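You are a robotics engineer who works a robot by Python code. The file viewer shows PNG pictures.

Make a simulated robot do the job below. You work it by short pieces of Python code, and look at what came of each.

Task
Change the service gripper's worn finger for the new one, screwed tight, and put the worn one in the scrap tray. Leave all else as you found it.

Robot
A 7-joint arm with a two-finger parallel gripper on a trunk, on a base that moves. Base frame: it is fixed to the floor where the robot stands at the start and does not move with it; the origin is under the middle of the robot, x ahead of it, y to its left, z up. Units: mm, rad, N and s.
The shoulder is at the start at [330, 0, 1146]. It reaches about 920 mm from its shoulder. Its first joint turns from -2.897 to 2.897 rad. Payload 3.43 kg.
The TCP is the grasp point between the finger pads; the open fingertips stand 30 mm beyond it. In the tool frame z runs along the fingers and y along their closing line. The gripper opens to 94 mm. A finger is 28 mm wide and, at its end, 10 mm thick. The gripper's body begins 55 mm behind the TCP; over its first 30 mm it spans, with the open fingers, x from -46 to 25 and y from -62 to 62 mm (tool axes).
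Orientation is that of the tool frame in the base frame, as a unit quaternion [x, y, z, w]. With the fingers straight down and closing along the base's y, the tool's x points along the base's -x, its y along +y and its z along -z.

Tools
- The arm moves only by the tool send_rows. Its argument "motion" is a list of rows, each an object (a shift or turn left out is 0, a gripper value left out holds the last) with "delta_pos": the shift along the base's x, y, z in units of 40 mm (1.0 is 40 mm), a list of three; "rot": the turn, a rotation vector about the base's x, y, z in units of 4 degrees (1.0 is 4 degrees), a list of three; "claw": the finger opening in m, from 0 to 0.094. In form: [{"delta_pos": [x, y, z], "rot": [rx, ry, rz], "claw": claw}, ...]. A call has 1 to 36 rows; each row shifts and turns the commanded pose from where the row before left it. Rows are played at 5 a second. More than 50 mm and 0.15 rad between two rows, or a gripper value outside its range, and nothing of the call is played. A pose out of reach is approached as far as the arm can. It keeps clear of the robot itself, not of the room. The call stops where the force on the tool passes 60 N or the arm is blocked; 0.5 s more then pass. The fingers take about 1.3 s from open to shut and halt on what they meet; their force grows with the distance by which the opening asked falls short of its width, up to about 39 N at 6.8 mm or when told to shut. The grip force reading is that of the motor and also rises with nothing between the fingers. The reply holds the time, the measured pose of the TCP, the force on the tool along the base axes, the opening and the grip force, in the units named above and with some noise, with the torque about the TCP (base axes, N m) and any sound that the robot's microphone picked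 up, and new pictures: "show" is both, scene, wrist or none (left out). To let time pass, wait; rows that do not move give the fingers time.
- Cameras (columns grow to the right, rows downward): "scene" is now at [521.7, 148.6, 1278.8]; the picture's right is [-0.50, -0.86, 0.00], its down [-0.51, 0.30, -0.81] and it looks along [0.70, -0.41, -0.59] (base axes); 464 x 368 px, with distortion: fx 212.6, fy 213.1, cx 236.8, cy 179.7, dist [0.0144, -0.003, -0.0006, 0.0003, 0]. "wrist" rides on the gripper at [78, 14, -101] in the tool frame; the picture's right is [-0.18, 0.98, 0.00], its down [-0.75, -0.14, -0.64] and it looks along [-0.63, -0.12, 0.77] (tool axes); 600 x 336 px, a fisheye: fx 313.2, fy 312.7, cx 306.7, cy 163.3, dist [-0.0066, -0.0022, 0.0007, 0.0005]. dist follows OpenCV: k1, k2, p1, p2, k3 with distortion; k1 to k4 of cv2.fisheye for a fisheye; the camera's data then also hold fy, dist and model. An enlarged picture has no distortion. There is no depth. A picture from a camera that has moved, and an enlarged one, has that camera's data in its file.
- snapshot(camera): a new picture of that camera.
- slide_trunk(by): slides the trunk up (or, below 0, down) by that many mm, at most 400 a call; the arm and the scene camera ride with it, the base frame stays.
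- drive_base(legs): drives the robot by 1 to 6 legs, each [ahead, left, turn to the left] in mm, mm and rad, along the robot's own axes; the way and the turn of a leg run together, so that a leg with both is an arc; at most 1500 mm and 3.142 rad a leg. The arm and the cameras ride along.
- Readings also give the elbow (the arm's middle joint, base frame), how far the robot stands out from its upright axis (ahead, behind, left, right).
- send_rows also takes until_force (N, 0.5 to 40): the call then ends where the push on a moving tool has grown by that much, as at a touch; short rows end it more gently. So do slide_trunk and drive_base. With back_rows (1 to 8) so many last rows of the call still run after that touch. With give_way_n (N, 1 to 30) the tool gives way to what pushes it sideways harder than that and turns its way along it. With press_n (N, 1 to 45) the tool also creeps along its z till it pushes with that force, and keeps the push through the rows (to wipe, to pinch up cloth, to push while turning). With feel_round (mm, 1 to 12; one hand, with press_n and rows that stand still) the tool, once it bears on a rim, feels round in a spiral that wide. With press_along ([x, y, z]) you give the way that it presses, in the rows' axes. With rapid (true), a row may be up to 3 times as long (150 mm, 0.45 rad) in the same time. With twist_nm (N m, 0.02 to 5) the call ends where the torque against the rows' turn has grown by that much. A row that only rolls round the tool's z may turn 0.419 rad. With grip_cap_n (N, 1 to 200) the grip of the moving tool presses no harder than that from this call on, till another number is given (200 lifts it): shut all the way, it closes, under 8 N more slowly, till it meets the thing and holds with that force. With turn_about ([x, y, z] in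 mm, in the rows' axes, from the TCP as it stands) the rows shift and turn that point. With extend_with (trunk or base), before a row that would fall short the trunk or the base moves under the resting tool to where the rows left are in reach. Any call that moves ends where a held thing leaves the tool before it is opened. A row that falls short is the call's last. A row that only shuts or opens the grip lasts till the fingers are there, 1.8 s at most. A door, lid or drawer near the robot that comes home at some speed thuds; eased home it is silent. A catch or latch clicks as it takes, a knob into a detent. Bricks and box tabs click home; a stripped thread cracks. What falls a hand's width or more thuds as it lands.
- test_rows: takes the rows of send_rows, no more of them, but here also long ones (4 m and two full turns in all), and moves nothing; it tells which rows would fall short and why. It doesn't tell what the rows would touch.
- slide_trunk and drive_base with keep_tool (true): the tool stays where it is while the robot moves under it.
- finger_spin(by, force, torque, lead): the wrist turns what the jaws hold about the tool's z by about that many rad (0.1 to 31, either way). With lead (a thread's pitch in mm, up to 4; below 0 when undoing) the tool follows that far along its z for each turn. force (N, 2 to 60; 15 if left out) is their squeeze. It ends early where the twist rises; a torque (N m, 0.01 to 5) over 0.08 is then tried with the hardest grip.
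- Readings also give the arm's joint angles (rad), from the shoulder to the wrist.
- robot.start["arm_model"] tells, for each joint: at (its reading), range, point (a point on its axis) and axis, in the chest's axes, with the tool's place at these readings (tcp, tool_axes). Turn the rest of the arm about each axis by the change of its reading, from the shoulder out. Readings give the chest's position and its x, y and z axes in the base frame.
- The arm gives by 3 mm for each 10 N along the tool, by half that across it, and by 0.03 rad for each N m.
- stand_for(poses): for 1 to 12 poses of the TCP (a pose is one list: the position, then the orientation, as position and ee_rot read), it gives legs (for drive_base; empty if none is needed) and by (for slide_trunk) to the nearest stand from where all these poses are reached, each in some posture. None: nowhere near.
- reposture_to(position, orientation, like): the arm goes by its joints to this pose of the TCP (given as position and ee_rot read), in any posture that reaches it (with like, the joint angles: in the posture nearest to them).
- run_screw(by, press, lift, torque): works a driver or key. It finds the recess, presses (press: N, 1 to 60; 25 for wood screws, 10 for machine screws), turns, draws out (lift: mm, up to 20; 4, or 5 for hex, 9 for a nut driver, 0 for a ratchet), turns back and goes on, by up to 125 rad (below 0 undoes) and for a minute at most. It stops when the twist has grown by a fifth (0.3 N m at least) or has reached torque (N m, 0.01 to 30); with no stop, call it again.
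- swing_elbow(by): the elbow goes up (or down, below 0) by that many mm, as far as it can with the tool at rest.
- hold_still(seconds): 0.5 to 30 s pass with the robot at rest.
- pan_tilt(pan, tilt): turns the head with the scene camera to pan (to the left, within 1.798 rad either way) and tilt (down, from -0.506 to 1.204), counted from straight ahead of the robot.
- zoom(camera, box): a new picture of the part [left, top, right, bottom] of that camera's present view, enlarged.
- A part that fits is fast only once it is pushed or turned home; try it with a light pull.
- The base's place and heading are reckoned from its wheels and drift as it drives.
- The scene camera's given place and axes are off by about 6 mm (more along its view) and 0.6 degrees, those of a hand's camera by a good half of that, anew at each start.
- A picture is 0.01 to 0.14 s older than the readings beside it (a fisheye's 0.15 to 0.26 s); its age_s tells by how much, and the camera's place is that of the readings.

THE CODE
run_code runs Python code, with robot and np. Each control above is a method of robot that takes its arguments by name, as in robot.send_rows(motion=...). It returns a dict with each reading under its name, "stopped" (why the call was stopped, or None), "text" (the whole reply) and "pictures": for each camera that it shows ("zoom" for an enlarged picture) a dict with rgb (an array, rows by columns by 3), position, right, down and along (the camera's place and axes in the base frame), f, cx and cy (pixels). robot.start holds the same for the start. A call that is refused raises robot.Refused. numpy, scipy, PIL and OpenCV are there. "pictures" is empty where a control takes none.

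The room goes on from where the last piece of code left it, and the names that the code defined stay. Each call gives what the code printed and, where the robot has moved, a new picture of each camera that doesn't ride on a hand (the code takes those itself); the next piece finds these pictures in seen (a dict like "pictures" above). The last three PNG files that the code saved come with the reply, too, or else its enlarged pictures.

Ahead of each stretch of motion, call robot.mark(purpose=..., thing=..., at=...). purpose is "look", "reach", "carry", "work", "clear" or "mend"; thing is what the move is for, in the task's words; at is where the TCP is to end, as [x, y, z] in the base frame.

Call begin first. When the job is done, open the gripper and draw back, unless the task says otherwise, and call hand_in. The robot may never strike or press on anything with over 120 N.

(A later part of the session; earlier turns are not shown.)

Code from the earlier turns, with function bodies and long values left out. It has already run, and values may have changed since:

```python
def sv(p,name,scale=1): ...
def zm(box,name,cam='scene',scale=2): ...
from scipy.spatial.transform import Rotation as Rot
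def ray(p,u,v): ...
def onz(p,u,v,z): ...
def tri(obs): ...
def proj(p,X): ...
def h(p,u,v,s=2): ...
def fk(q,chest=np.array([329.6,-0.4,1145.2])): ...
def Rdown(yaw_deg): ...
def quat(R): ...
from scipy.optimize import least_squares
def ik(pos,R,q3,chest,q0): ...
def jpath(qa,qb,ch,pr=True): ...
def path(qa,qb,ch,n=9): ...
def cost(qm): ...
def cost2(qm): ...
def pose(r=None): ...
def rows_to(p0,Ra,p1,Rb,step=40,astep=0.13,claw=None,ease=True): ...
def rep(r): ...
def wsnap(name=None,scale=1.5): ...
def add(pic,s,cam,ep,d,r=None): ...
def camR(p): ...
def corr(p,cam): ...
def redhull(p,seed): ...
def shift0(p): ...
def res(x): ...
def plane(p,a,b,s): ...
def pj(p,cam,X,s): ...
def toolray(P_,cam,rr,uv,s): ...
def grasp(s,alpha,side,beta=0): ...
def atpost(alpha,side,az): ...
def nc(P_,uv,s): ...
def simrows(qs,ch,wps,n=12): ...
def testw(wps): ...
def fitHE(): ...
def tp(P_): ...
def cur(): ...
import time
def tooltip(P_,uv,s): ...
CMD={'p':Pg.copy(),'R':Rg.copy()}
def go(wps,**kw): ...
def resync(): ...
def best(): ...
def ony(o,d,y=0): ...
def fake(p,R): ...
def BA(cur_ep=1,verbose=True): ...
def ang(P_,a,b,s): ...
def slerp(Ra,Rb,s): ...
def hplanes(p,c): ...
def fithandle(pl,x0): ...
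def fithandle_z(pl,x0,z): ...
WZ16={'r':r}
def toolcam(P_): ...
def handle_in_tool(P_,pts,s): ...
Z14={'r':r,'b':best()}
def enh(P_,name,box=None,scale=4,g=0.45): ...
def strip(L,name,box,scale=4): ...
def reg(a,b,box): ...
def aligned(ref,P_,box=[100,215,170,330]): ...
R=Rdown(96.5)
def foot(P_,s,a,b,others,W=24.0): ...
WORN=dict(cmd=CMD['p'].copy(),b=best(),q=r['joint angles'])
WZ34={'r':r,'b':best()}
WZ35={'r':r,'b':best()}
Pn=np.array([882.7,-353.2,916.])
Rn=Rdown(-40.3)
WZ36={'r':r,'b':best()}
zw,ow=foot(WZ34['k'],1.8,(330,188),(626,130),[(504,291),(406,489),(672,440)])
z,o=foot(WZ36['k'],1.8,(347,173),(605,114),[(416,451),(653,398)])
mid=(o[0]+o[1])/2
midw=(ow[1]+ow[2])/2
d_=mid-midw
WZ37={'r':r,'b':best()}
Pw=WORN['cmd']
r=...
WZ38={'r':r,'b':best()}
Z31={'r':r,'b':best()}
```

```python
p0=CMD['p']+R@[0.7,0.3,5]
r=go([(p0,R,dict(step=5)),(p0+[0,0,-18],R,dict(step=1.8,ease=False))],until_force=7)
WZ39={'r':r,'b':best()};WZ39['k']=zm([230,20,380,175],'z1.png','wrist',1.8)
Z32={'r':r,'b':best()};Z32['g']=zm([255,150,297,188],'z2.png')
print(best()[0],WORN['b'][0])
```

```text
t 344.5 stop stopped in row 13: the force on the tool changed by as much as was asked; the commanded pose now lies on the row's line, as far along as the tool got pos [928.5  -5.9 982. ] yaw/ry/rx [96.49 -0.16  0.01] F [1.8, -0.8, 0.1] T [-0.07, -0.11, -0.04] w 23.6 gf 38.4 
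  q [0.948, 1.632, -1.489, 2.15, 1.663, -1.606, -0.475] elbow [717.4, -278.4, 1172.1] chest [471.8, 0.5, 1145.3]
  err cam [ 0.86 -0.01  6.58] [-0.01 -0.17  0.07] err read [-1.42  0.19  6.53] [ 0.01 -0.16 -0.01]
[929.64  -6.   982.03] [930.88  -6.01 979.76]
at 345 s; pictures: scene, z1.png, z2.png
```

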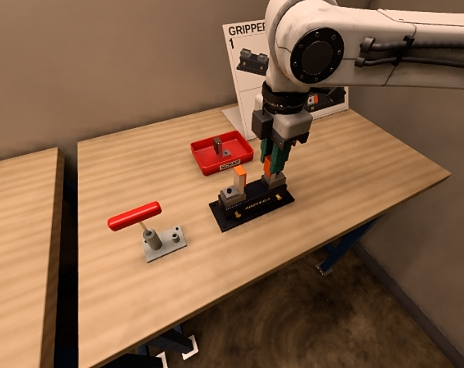

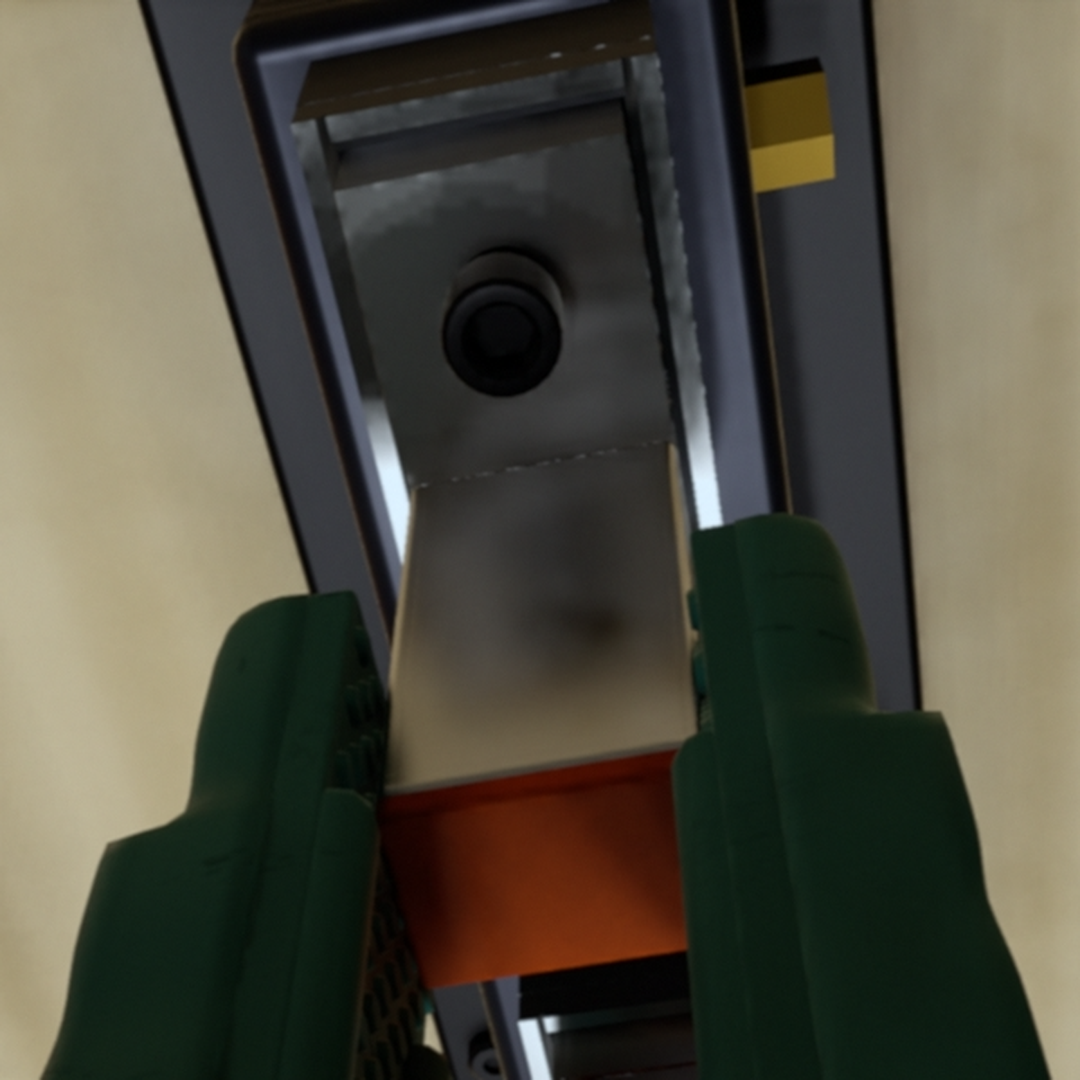

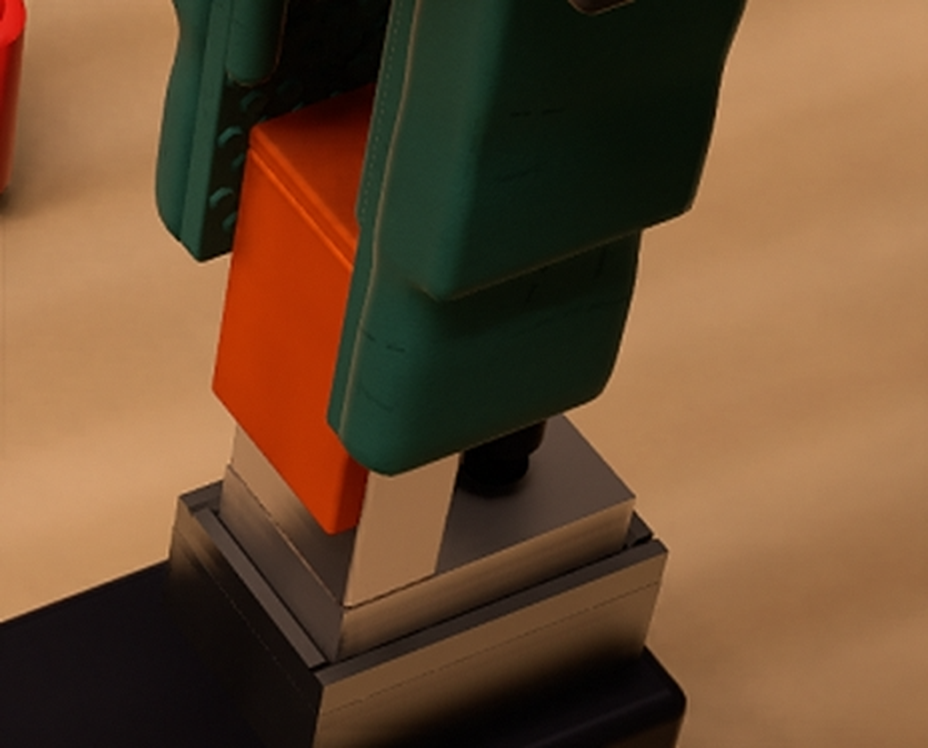

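```python
robot.mark(purpose='clear',thing='new finger',at=[930,-6,1020])
r=go([([CMD['p'][0],CMD['p'][1],1022],R,dict(step=14))],head=[{'claw':0.04}])
WZ40={'r':r,'b':best()};WZ40['k']=zm([255,15,335,85],'z0.png','wrist',1.5)
Z33={'r':r};Z33['k']=zm([100,180,195,270],'z2.png')
cs=corr(Z33['k'],'s');hx,e=fithandle_z(hplanes(cs,redhull(cs,(180,145)).astype(float)),[892,253,96],955.5);print(hx,e)
robot.mark(purpose='reach',thing='hex key',at=[hx[0],hx[1],975.5])
r=go([([hx[0],hx[1],1020],Rdown(hx[2]),dict(step=36))],tail=[{}])
WZ41={'r':r,'b':best()};WZ41['k']=zm([225,0,375,190],'z1.png','wrist',1.8)
Z34={'r':r};Z34['g']=zm([255,150,297,188],'z2.png')
```

```text
t 346.3 stop None pos [ 931.    -6.6 1021.2] yaw/ry/rx [96.49  0.09  0.24] F [0.1, 0.2, 0.0] T [-0.03, -0.01, 0.0] w 40.3 gf 0.0 
  q [0.942, 1.679, -1.401, 2.124, 1.756, -1.655, -0.482] elbow [716.4, -274.6, 1192.4] chest [471.7, 0.5, 1145.4]
  err cam [ 1.39 -0.76 -1.9 ] [ 0.19  0.11 -0.02] err read [ 1.36 -0.6  -0.8 ] [ 0.24  0.09 -0.01]
[791.62 211.09  81.9 ] 46.051701728054766
t 348.8 stop None pos [ 791.  210. 1021.] yaw/ry/rx [82.13  0.09 -0.08] F [-0.1, 0.7, -0.7] T [-0.01, 0.05, 0.0] w 40.3 gf 0.1 
  q [0.48, 1.784, -1.408, 2.384, 1.834, -1.527, 0.483] elbow [804.3, -132.7, 1230.4] chest [469.9, 1.3, 1147.4]
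  err cam [-0.3  -1.17  1.35] [0.03 0.09 0.34] err read [-0.62 -1.09  1.  ] [-0.08  0.09  0.23]
at 349 s; pictures: scene, z0.png, z1.png, z2.png
```

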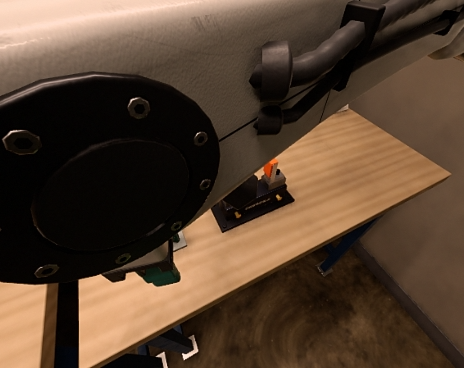

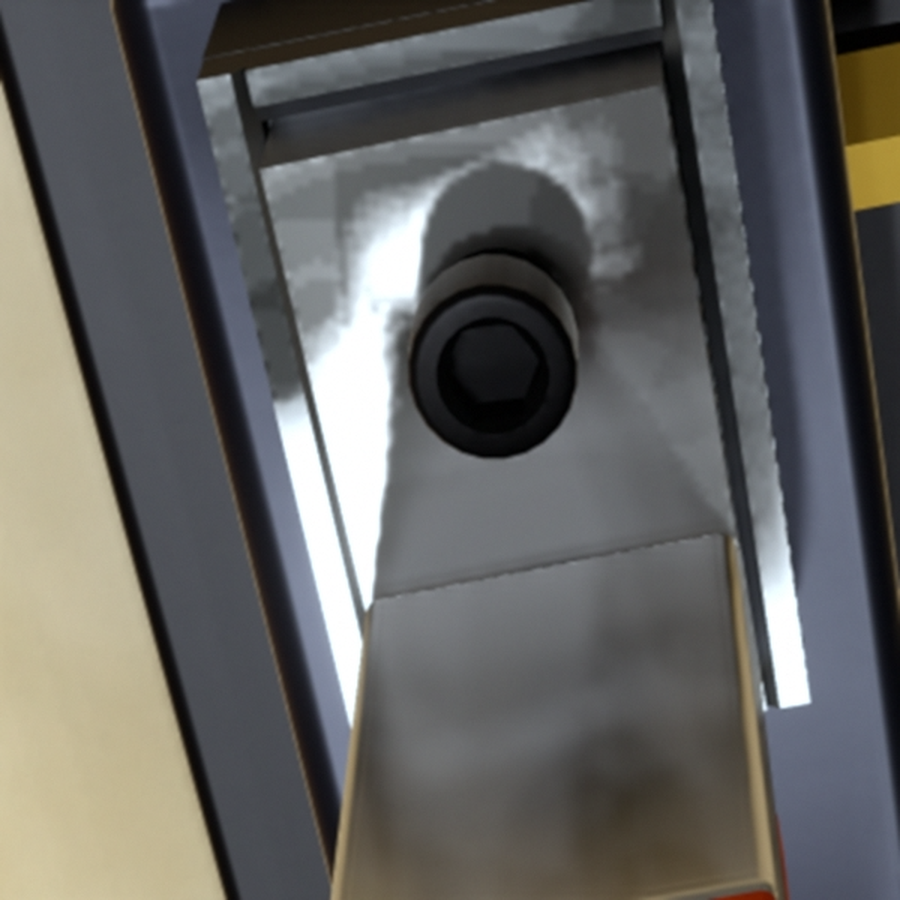

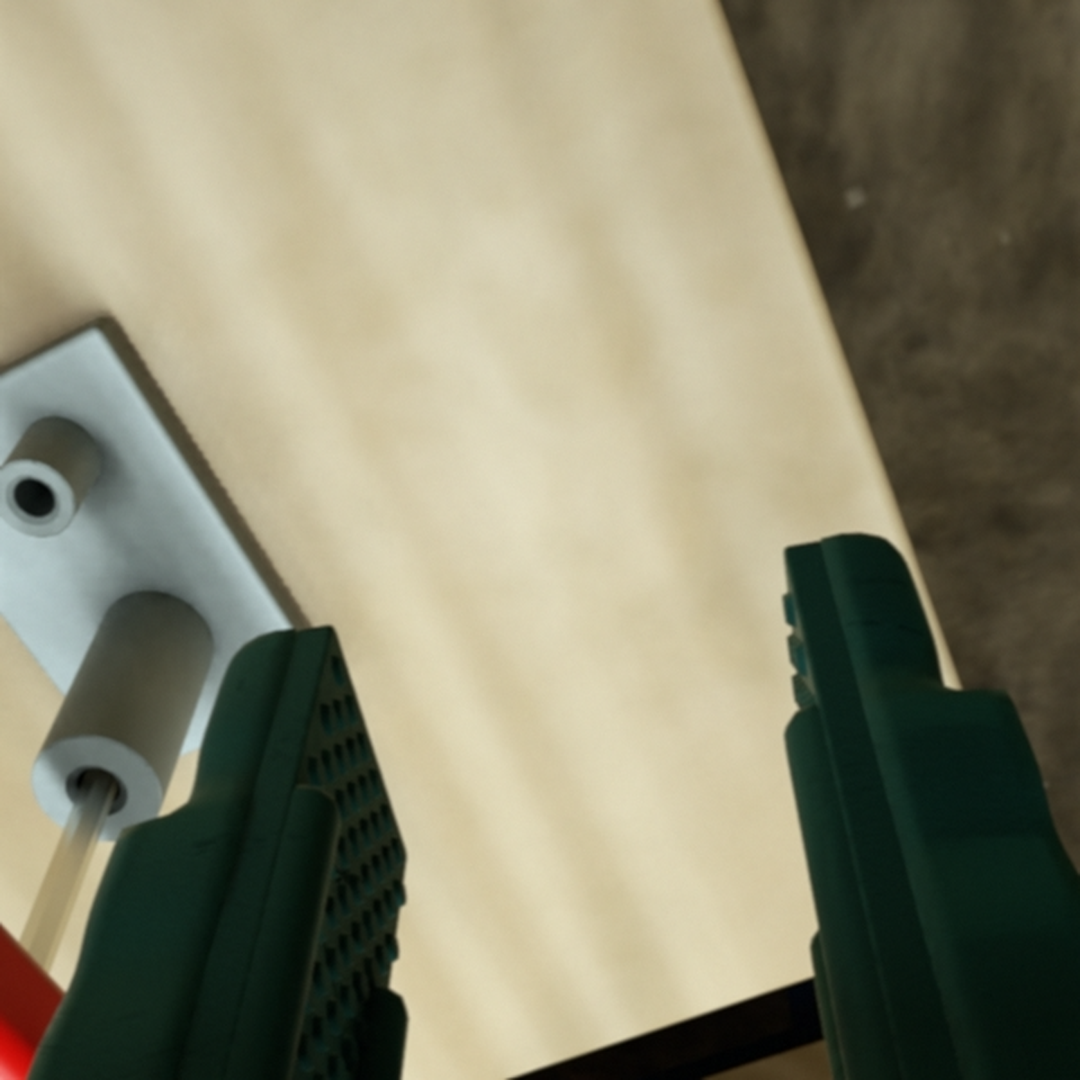

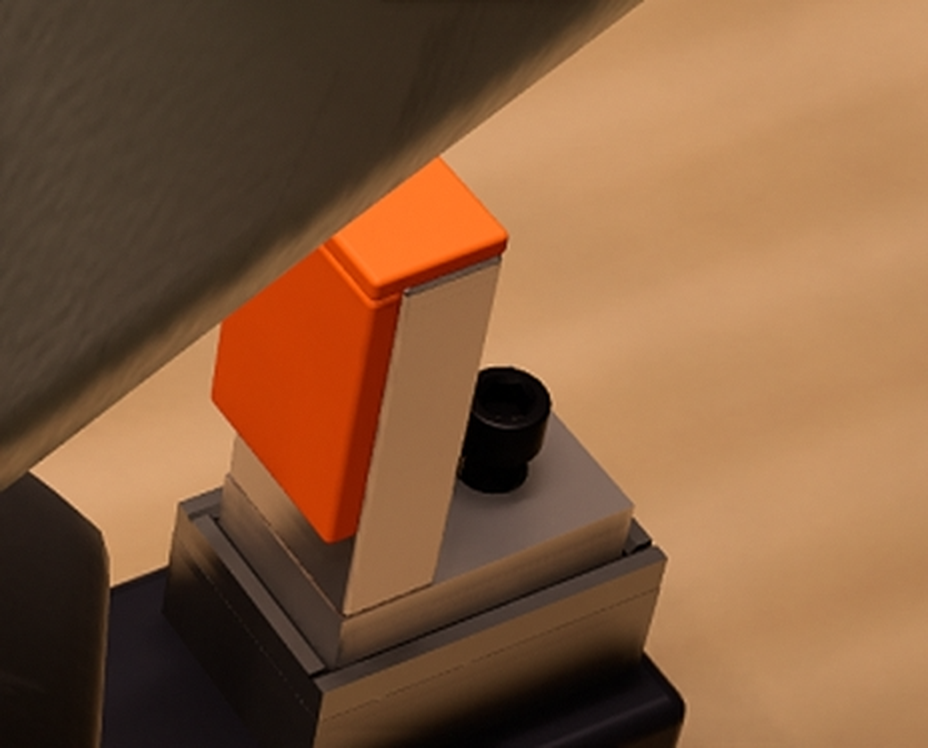

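```python
cs=corr(Z33['k'],'s');seed=proj(cs,[892,253,960])[0]
hx,e=fithandle_z(hplanes(cs,redhull(cs,seed).astype(float)),[892,253,96],956.5);print(hx,e)
sv(Z33['k'],'z2.png',2)
if e>1 or np.linalg.norm(hx[:2]-[892,253])>7: hx=np.array([892.2,253.9,96.5])
robot.mark(purpose='mend',thing='hex key',at=[hx[0],hx[1],1012])
r=go([([hx[0],hx[1],1012],Rdown(hx[2]),dict(step=25))],tail=[{}])
WZ41={'r':r,'b':best()};WZ41['k']=zm([225,0,375,190],'z1.png','wrist',1.8)
```

```text
[894.76 256.39  97.6 ] 0.16214060751131504
t 350.5 stop None pos [ 894.   256.7 1011.2] yaw/ry/rx [97.54  0.47 -0.19] F [-0.2, -0.4, -0.4] T [0.02, 0.01, 0.03] w 40.3 gf 0.0 
  q [0.33, 1.735, -1.491, 1.998, 1.759, -1.576, -0.024] elbow [827.8, -79.7, 1207.9] chest [470.3, 0.2, 1144.9]
  err cam [-1.94 -0.96 -1.5 ] [-0.1   0.32 -0.01] err read [-0.76  0.31 -0.8 ] [-0.19  0.47 -0.06]
at 350 s; pictures: scene, z2.png, z1.png
```

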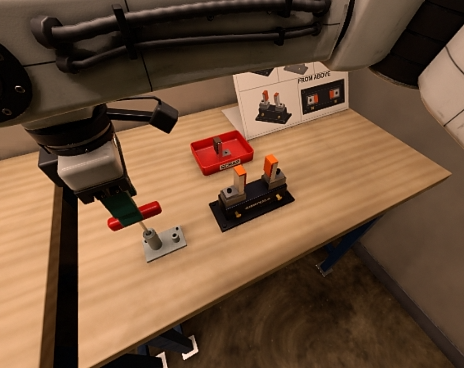

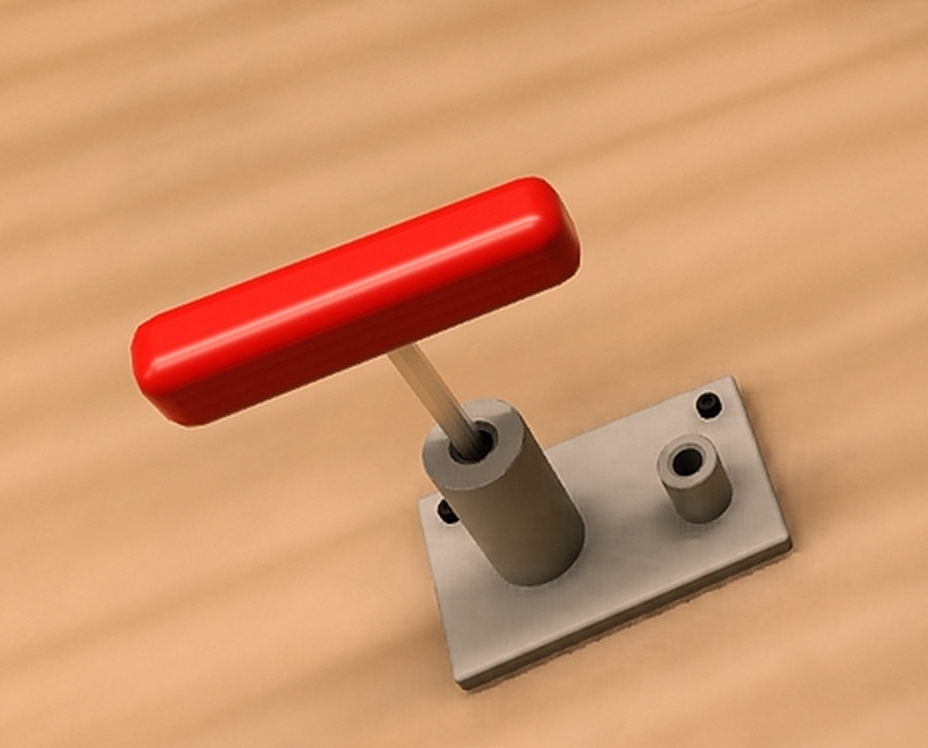

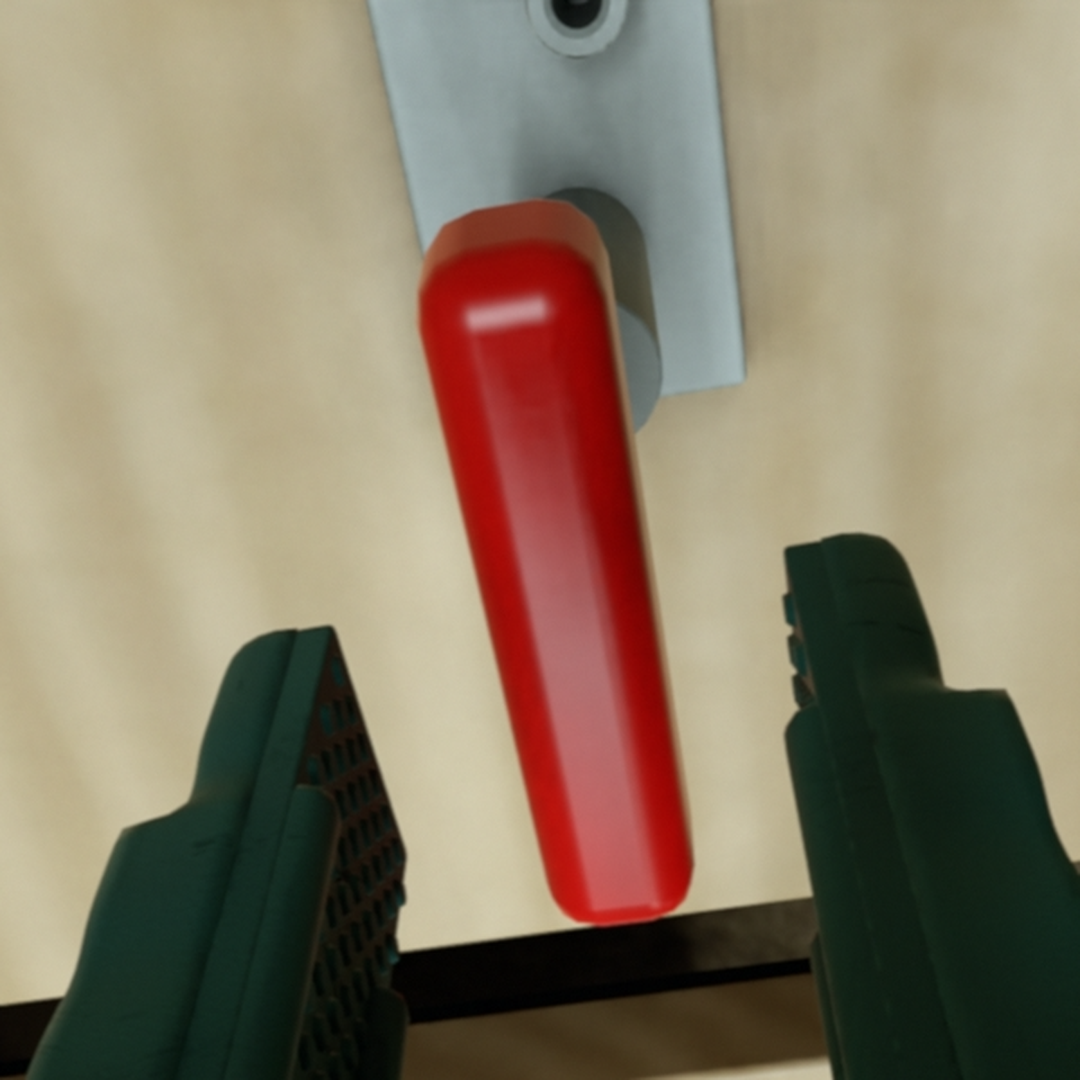

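```python
def handle_in_tool(P_,pts,s,pitch=0):
    pl=hplanes(toolcam(P_),(np.array(pts,float)+0.5)/s-0.5)
    N_=np.array([p[0] for p in pl]);D_=np.array([p[1] for p in pl])
    def res(x):
        R_=Rot.from_euler('zy',[x[3],pitch],degrees=True).as_matrix()
        return N_@x[:3]+np.abs(N_@R_)@(np.array([40,9,11])-5.4)+5.4-D_
    s_=least_squares(res,[0,0,17,0]);return s_.x,np.std(s_.fun)
u_=np.array([0.019,0.032,1]);u_/=np.linalg.norm(u_)
CMD['R']=Rot.from_rotvec([-0.12,0.35,0],degrees=True).as_matrix()@CMD['R']
dt=CMD['R'].T@(-u_);pit=np.degrees(np.arctan2(dt[0],dt[2]))
ht,e=handle_in_tool(WZ41['k'],[(535,198),(570,202),(595,224),(609,256),(693,868),(688,897),(665,916),(606,927),(575,921),(555,897),(420,327),(419,288),(428,252),(446,224),(478,209)],1.8,pit);print(ht,e,pit)
print(handle_in_tool(WZ16['k'],[(497,187),(538,191),(571,216),(588,252),(711,975),(707,1015),(695,1036),(668,1046),(590,1056),(557,1050),(537,1026),(350,355),(348,315),(359,264),(379,226),(418,205)],1.8))
assert e<0.5 and np.linalg.norm(ht[:2])<4
Hw=CMD['p']+CMD['R']@ht[:3]
Rk=Rot.from_rotvec(np.cross([0,0,1],u_)).as_matrix()@Rdown(97.6-ht[3]);Pk=Hw+u_*17.7;print(Pk)
robot.mark(purpose='reach',thing='hex key',at=Pk.tolist())
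r=go([(Pk,Rk,dict(step=11,claw=0.032))],tail=[{}])
WZ42={'r':r};WZ42['k']=zm([225,20,385,210],'z1.png','wrist',1.8)
```

```text
[-1.16 -0.98 54.76  1.21] 0.18318839476442184 1.6000650777405088
(array([ 0.09,  0.4 , 15.32, -0.06]), np.float64(0.13598122061916532))
[895.58 258.12 974.92]
t 351.9 stop None pos [894.3 257.2 973.8] yaw/ry/rx [96.34  0.89 -1.51] F [0.2, 1.0, -0.2] T [-0.03, 0.01, -0.03] w 31.5 gf 0.0 
  q [0.309, 1.684, -1.557, 1.99, 1.7, -1.562, 0.002] elbow [835.0, -75.9, 1185.7] chest [470.3, 0.2, 1144.9]
  err cam [-0.43 -0.17 -0.01] [ 0.24 -0.02 -0.16] err read [-1.28 -0.92 -1.12] [ 0.32 -0.2  -0.07]
at 352 s; pictures: scene, z1.png
```

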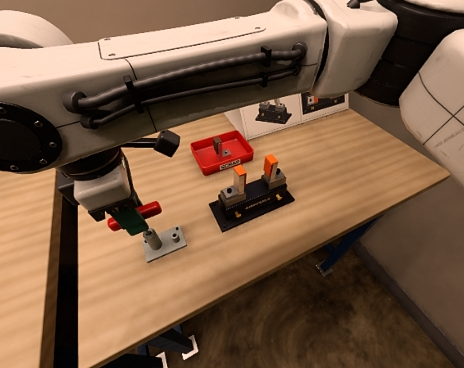

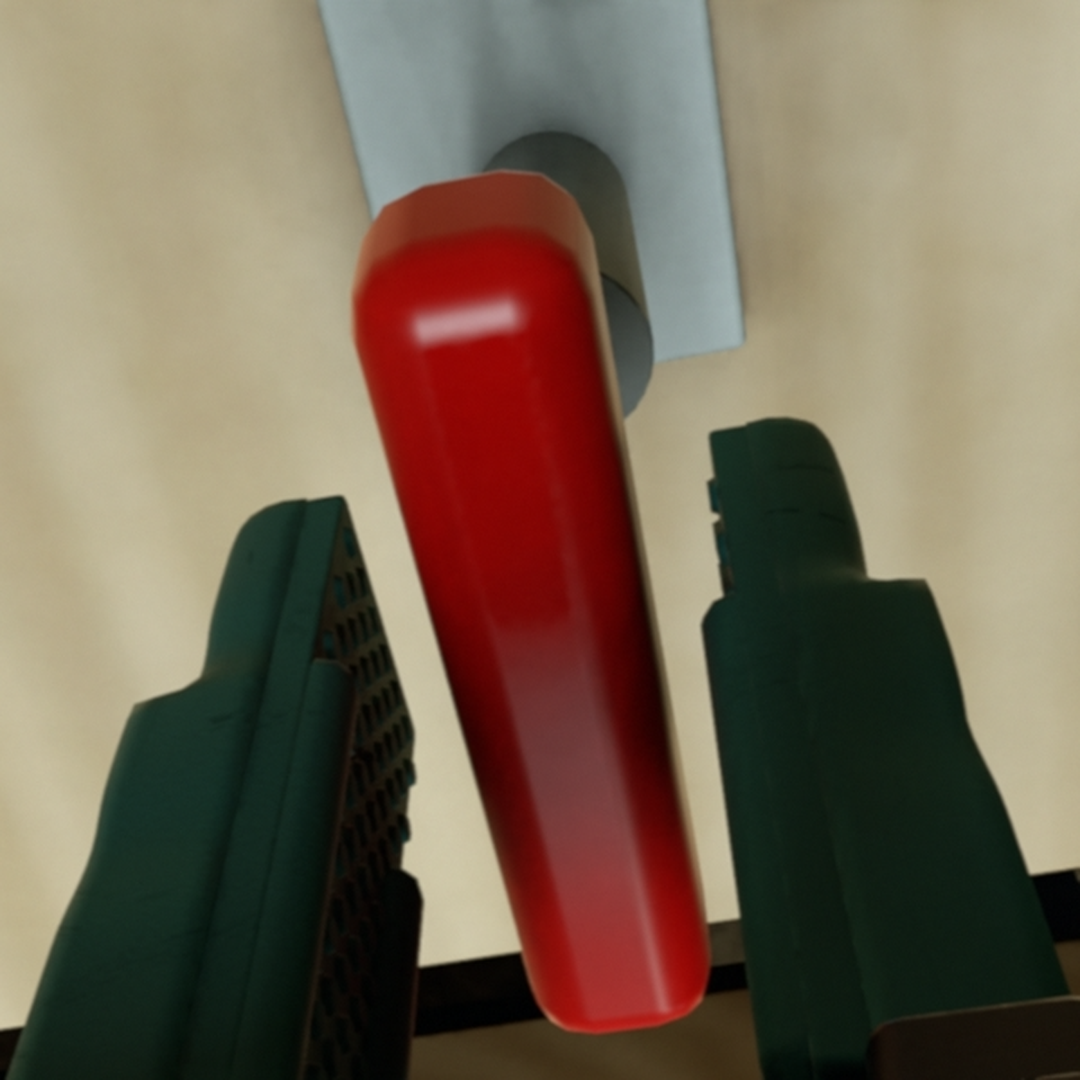

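```python
cw=corr(WZ40['k'],'w');V=np.array([onz(*h(cw,*uv,1.5),922.7) for uv in [(470,327),(513,324),(538,361),(517,401),(474,404),(451,366)]]);c=V.mean(0)
hexang=np.degrees(np.angle(np.mean(np.exp(6j*np.arctan2(V[:,1]-c[1],V[:,0]-c[0])))))/6
yaw0=150+(hexang-90-150)%60;print(c,np.linalg.norm(V-c,axis=1),hexang,yaw0,onz(*h(cw,493,372,1.5),926.7))
r=go([],head=[{'claw':0.0},{}])
assert 14<r['width']<19
Rs=Rdown(yaw0)
robot.mark(purpose='carry',thing='hex key',at=[932,-26.5,1060])
r=go([(CMD['p']+u_*60,Rk,dict(step=14)),([900,235,1118],Rdown(100),dict(step=18,ease=False)),([917,100,1122],Rdown((100+yaw0)/2),dict(step=28,ease=False)),([932.3,-26.7,1114],Rs,dict(step=26)),([932.3,-26.7,1064],Rs,dict(step=13))],tail=[{}])
Z35={'r':r,'b':best()};Z35['g']=zm([255,150,297,188],'z2.png')
WZ43={'r':r};WZ43['k']=zm([270,25,350,95],'z1.png','wrist',1.5)
Z35['h']=zm([255,60,345,190],'z0.png')
```

```text
[934.83 -26.32 922.7 ] [2.55 2.6  2.67 2.57 2.66 2.58] -1.4834979071993244 208.5165020928007 [934.74 -27.11 926.7 ]
t 352.8 stop None pos [894.3 257.2 973.9] yaw/ry/rx [96.27  1.21 -1.69] F [-2.2, 0.0, -0.3] T [-0.01, 0.14, -0.03] w 16.9 gf 38.9 
  q [0.307, 1.684, -1.555, 1.984, 1.705, -1.564, -0.002] elbow [835.0, -75.9, 1185.7] chest [470.3, 0.2, 1144.9]
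mean force: [-0.81, -0.14, 0.2]
  err cam [-0.61  0.34 -0.45] [ 0.3   0.22 -0.13] err read [-1.28 -0.92 -1.02] [ 0.14  0.11 -0.15]
t 359.8 stop None pos [ 933.2  -26.7 1062.9] yaw/ry/rx [-151.62    0.28    0.17] F [-0.4, -0.8, -1.1] T [-0.02, 0.01, -0.03] w 16.8 gf 39.0 
  q [0.983, 1.77, -1.346, 2.075, 1.861, -1.667, -2.506] elbow [703.8, -280.0, 1223.7] chest [470.3, 0.2, 1144.9]
  err cam [-0.91 -1.26 -0.98] [ 0.16  0.26 -0.05] err read [ 0.9  0.  -1.1] [ 0.17  0.28 -0.14]
at 360 s; pictures: scene, z2.png, z1.png, z0.png
```

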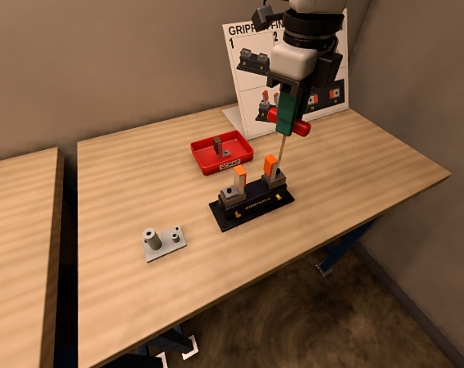

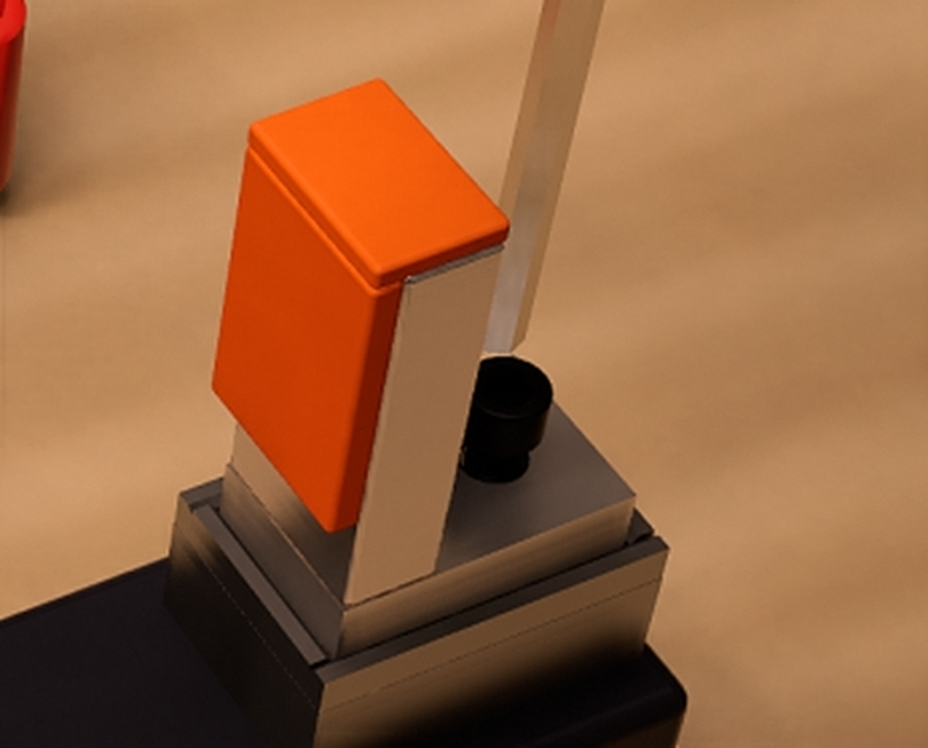

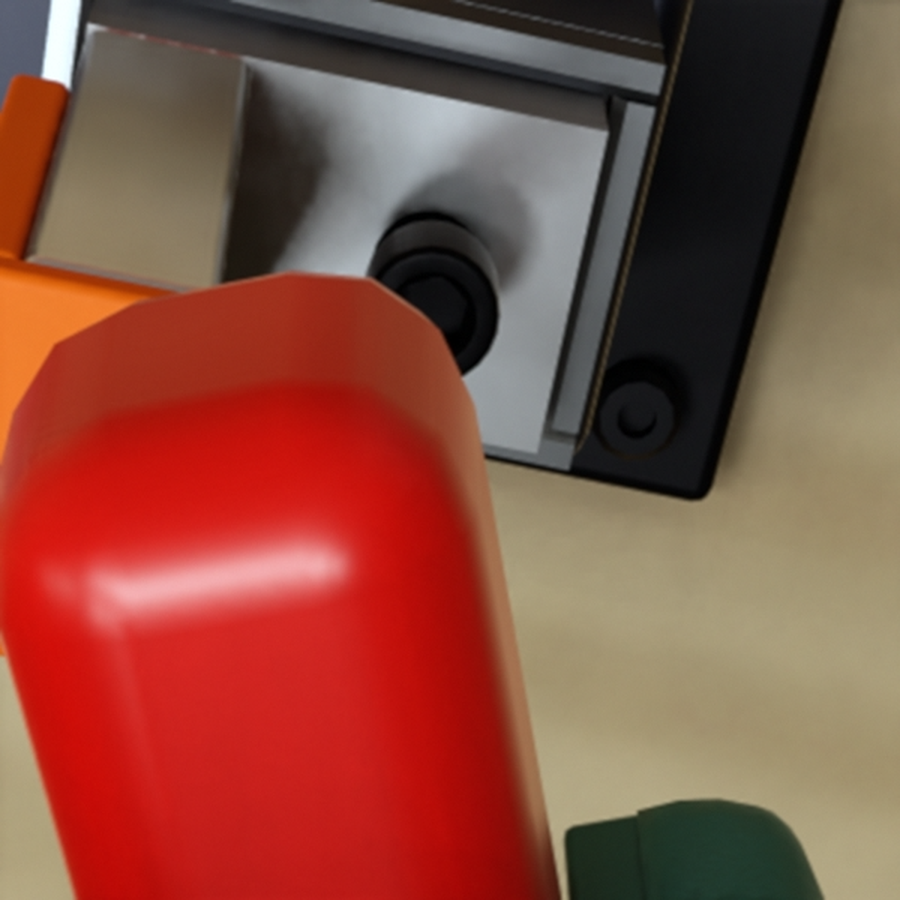

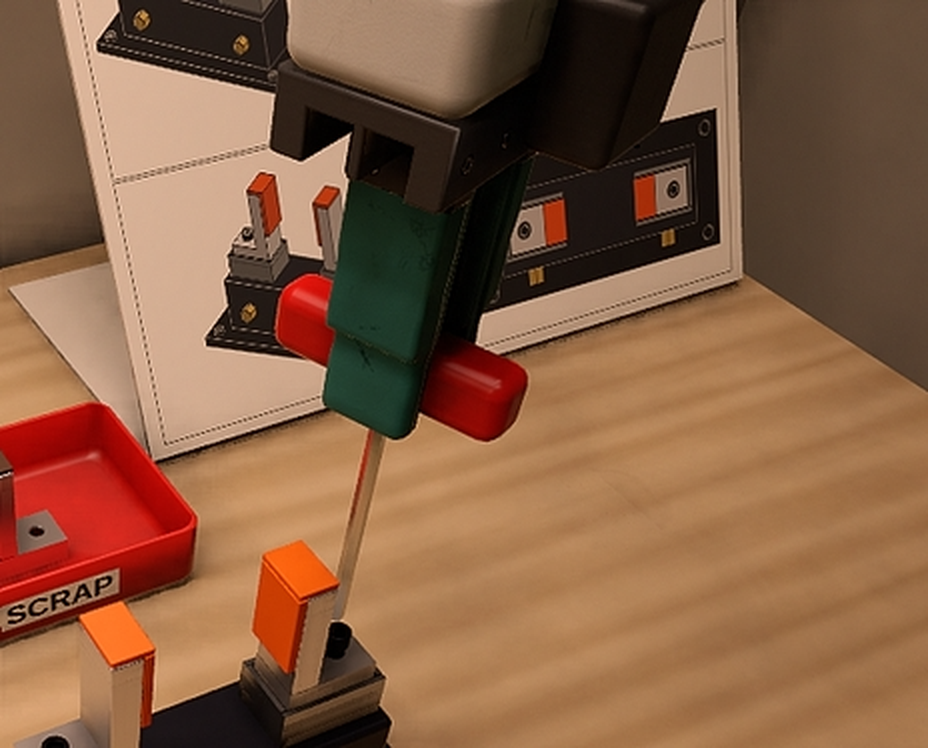

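```python
def tipoff(Z,tipuv,scuv,WZ,wuv,zh):
    cs=corr(Z['g'],'s');tc=toolcam(WZ['k']);Rb=Z['b'][1];out=[]
    for H in np.arange(0,13,0.25):
        d=onz(*h(cs,*scuv),zh)-onz(*h(cs,*tipuv),zh+H);st=onz(*h(tc,*wuv,1.5),128.4+H)
        out.append((abs((Rb.T@d)[1]-st[1]),H,d,st-Rb.T@d))
    b_=min(out,key=lambda o:o[0]);print('H',b_[1],'move',b_[2],'tip in tool',b_[3],'H by reading',Z['b'][0][2]-128.4-zh);return b_[2]
d_=tipoff(Z35,(498,330),(509,391),WZ43,(432.5,314),926.7)
assert np.linalg.norm(d_[:2])<5
r=go([(CMD['p']+[d_[0],d_[1],-4],Rs)],tail=[{}])
Z36={'r':r,'b':best()};Z36['g']=zm([255,150,297,188],'z2.png')
WZ44={'r':r};WZ44['k']=zm([270,25,350,95],'z1.png','wrist',1.5)
```

```text
H 9.5 move [-0.91 -2.5  -9.5 ] tip in tool [  3.34  -0.07 128.4 ] H by reading 7.861565376045178
t 360.4 stop None pos [ 930.5  -29.5 1061.1] yaw/ry/rx [-151.51    0.2     0.31] F [0.2, 0.2, -1.1] T [0.02, 0.0, -0.01] w 16.8 gf 38.6 
  q [0.99, 1.763, -1.349, 2.08, 1.854, -1.665, -2.508] elbow [702.4, -282.9, 1226.0] chest [470.3, 0.2, 1144.9]
  err cam [ 0.46 -0.57  0.25] [ 0.02  0.24 -0.  ] err read [-0.89 -0.3   1.1 ] [ 0.31  0.2  -0.03]
at 360 s; pictures: scene, z2.png, z1.png
```

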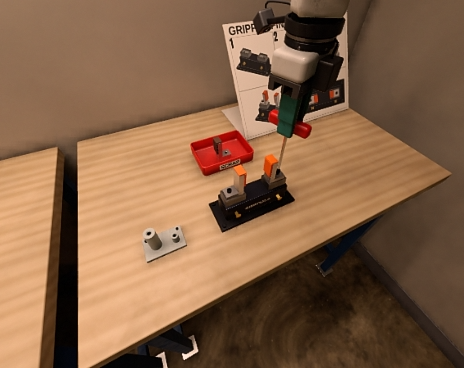

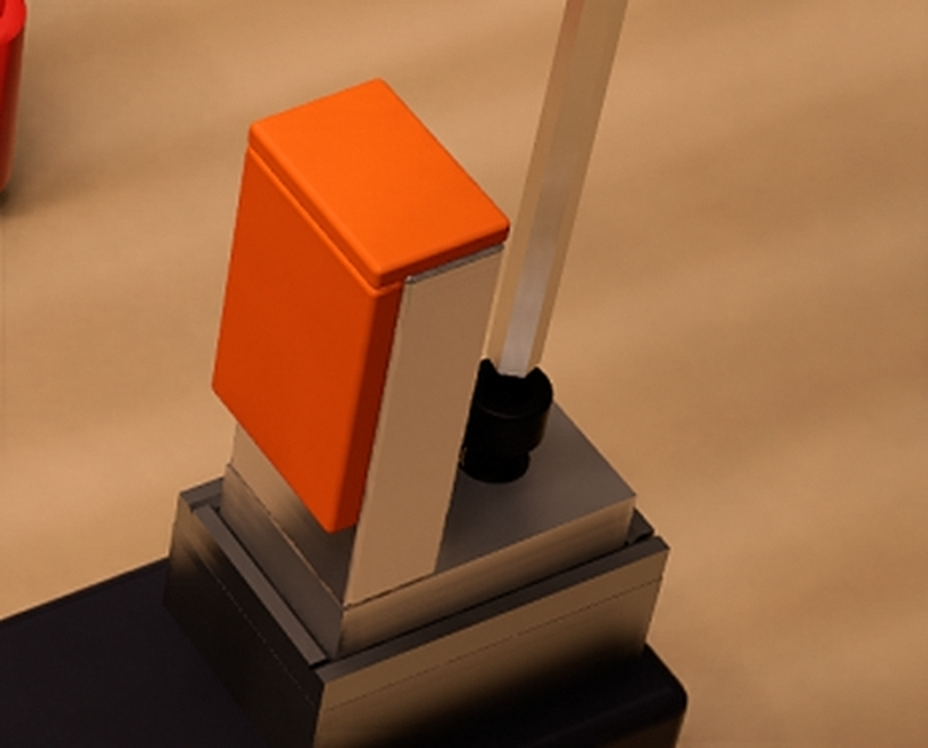

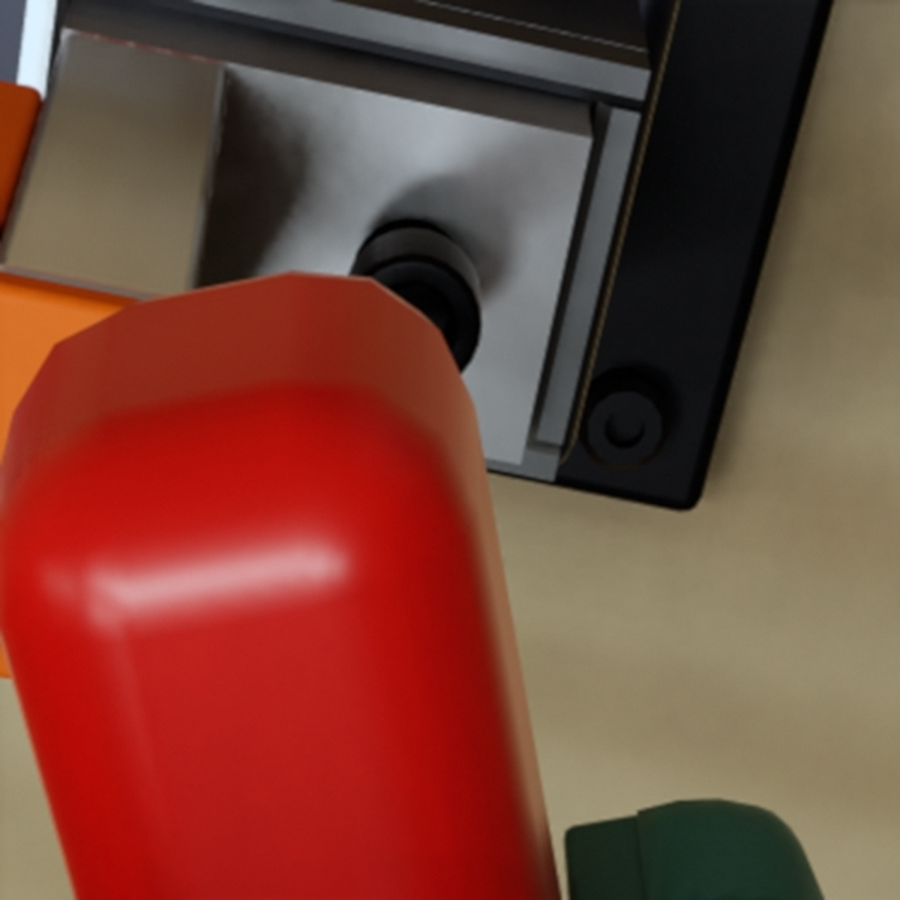

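```python
AIM2=(CMD['p'].copy(),CMD['R'].copy())
robot.mark(purpose='work',thing="new finger's screw",at=[931.4,-29.2,1046])
r=rep(robot.run_screw(by=40,press=10,lift=5));print(r['text'].split('head pan')[1]);resync();time.sleep(0.4)
Z37={'r':r,'b':best()};Z37['g']=zm([255,150,297,188],'z2.png')
strip([aligned(Z14['g'],Z['g']) for Z in [Z14,Z36,Z37]],'z0.png',[225,140,295,245])
WZ45={'r':r};WZ45['k']=zm([270,25,350,95],'z1.png','wrist',1.5)
```

```text
t 421.0 stop None pos [ 932.9  -28.6 1056.1] yaw/ry/rx [37.82 -0.42  1.24] F [-0.2, -0.1, -1.0] T [0.02, 0.03, -0.01] w 16.8 gf 39.3 
  q [1.007, 1.868, -1.429, 2.079, 1.901, -1.525, 0.433] elbow [692.5, -276.7, 1258.3] chest [469.3, 0.4, 1144.8]
, tilt: [-0.349, 0.85]
turned: 7.348
at 421 s; pictures: scene, z2.png, z0.png, z1.png
```

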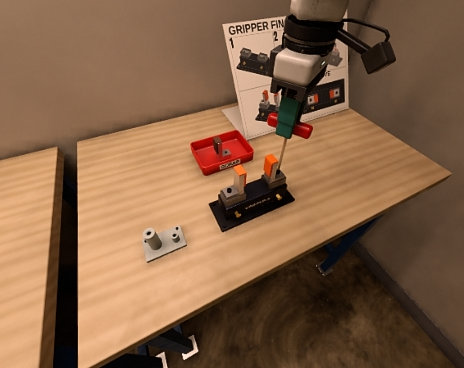

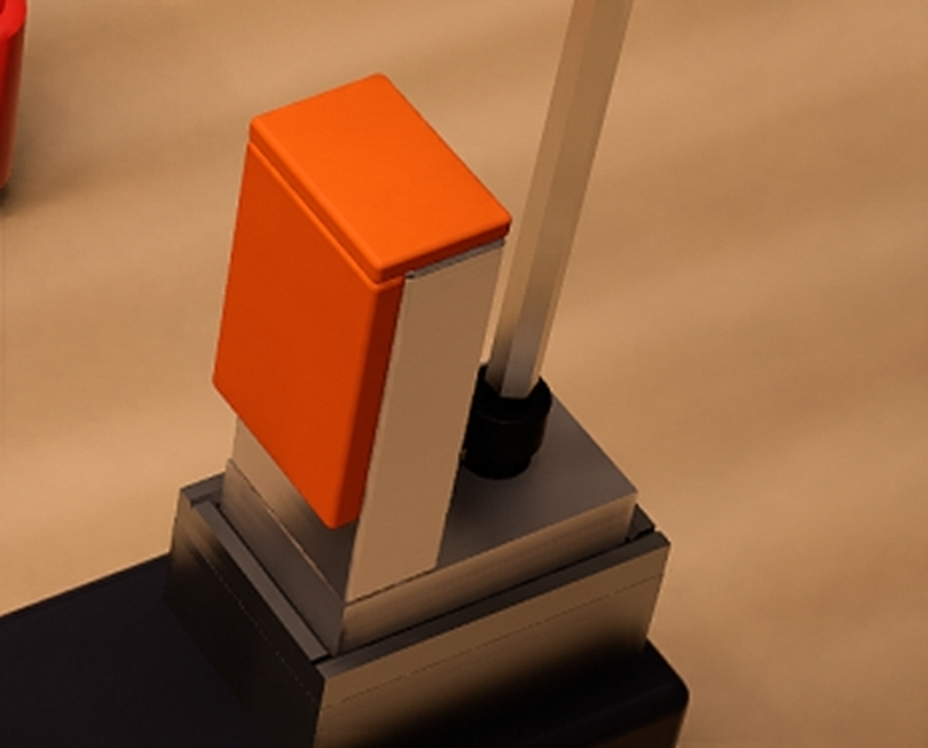

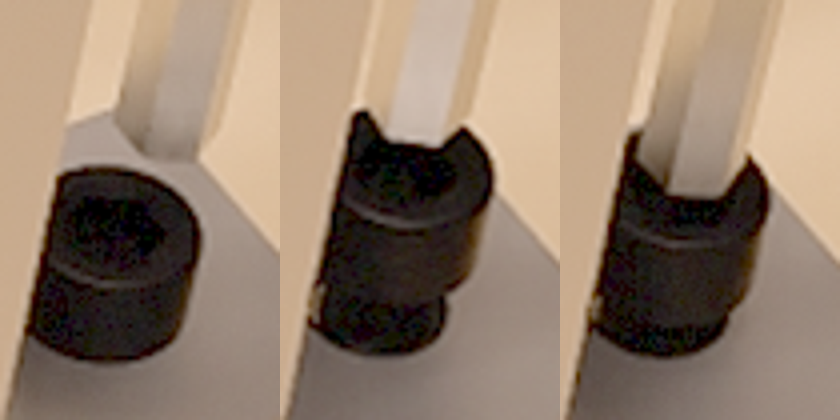

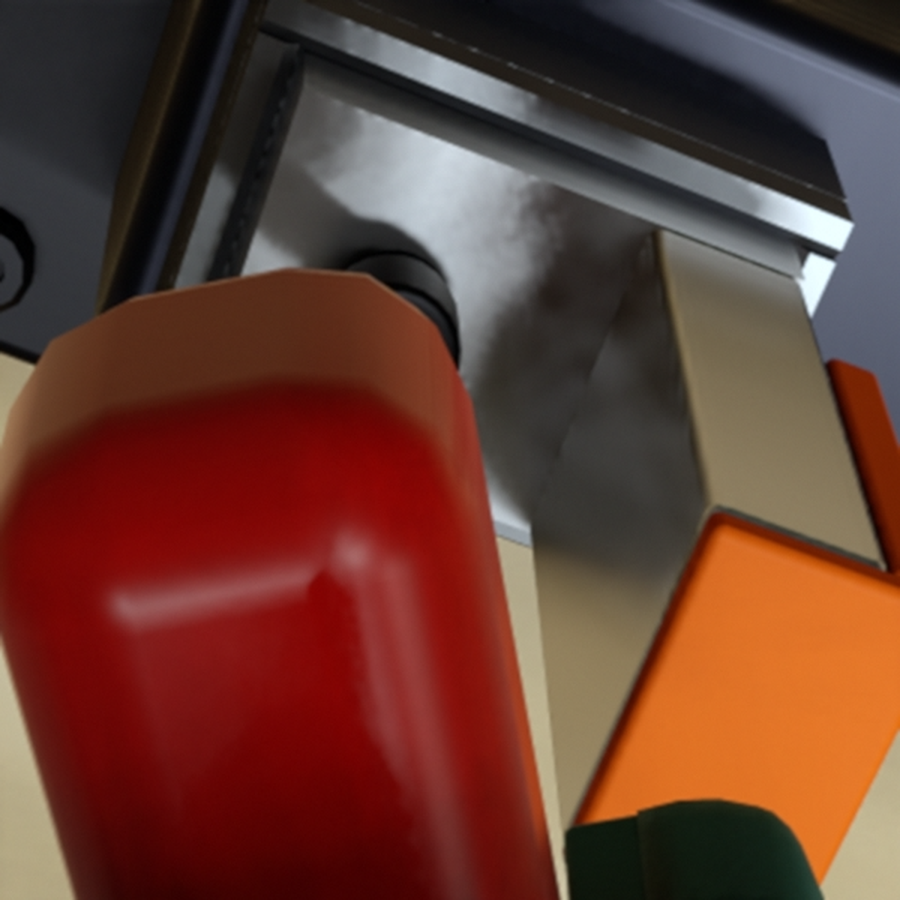

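```python
def straighten(extra=(0,0,0)):
    Rb=CMD['R'];yaw=np.degrees(np.arctan2(-Rb[1,0],-Rb[0,0]));Rv=Rdown(yaw);t=np.array([2.3,0,128.4])
    return go([(CMD['p']+Rb@t-Rv@t+np.array(extra),Rv)],tail=[{}])
r=straighten([0.7,-0.9,0])
Z38={'r':r,'b':best()};Z38['g']=zm([255,150,297,188],'z2.png')
WZ46={'r':r};WZ46['k']=zm([270,25,350,95],'z1.png','wrist',1.5)
```

```text
t 421.5 stop None pos [ 934.9  -27.  1057.6] yaw/ry/rx [37.81  0.11 -0.04] F [-0.3, 0.0, -0.9] T [-0.01, 0.0, -0.04] w 16.8 gf 39.6 
  q [0.99, 1.876, -1.438, 2.068, 1.902, -1.539, 0.435] elbow [693.3, -274.1, 1261.2] chest [469.4, 0.5, 1144.8]
  err cam [1.18 1.02 0.28] [-0.01  0.12  0.12] err read [ 0.15 -0.3   1.38] [-0.04  0.11 -0.04]
at 422 s; pictures: scene, z2.png, z1.png
```

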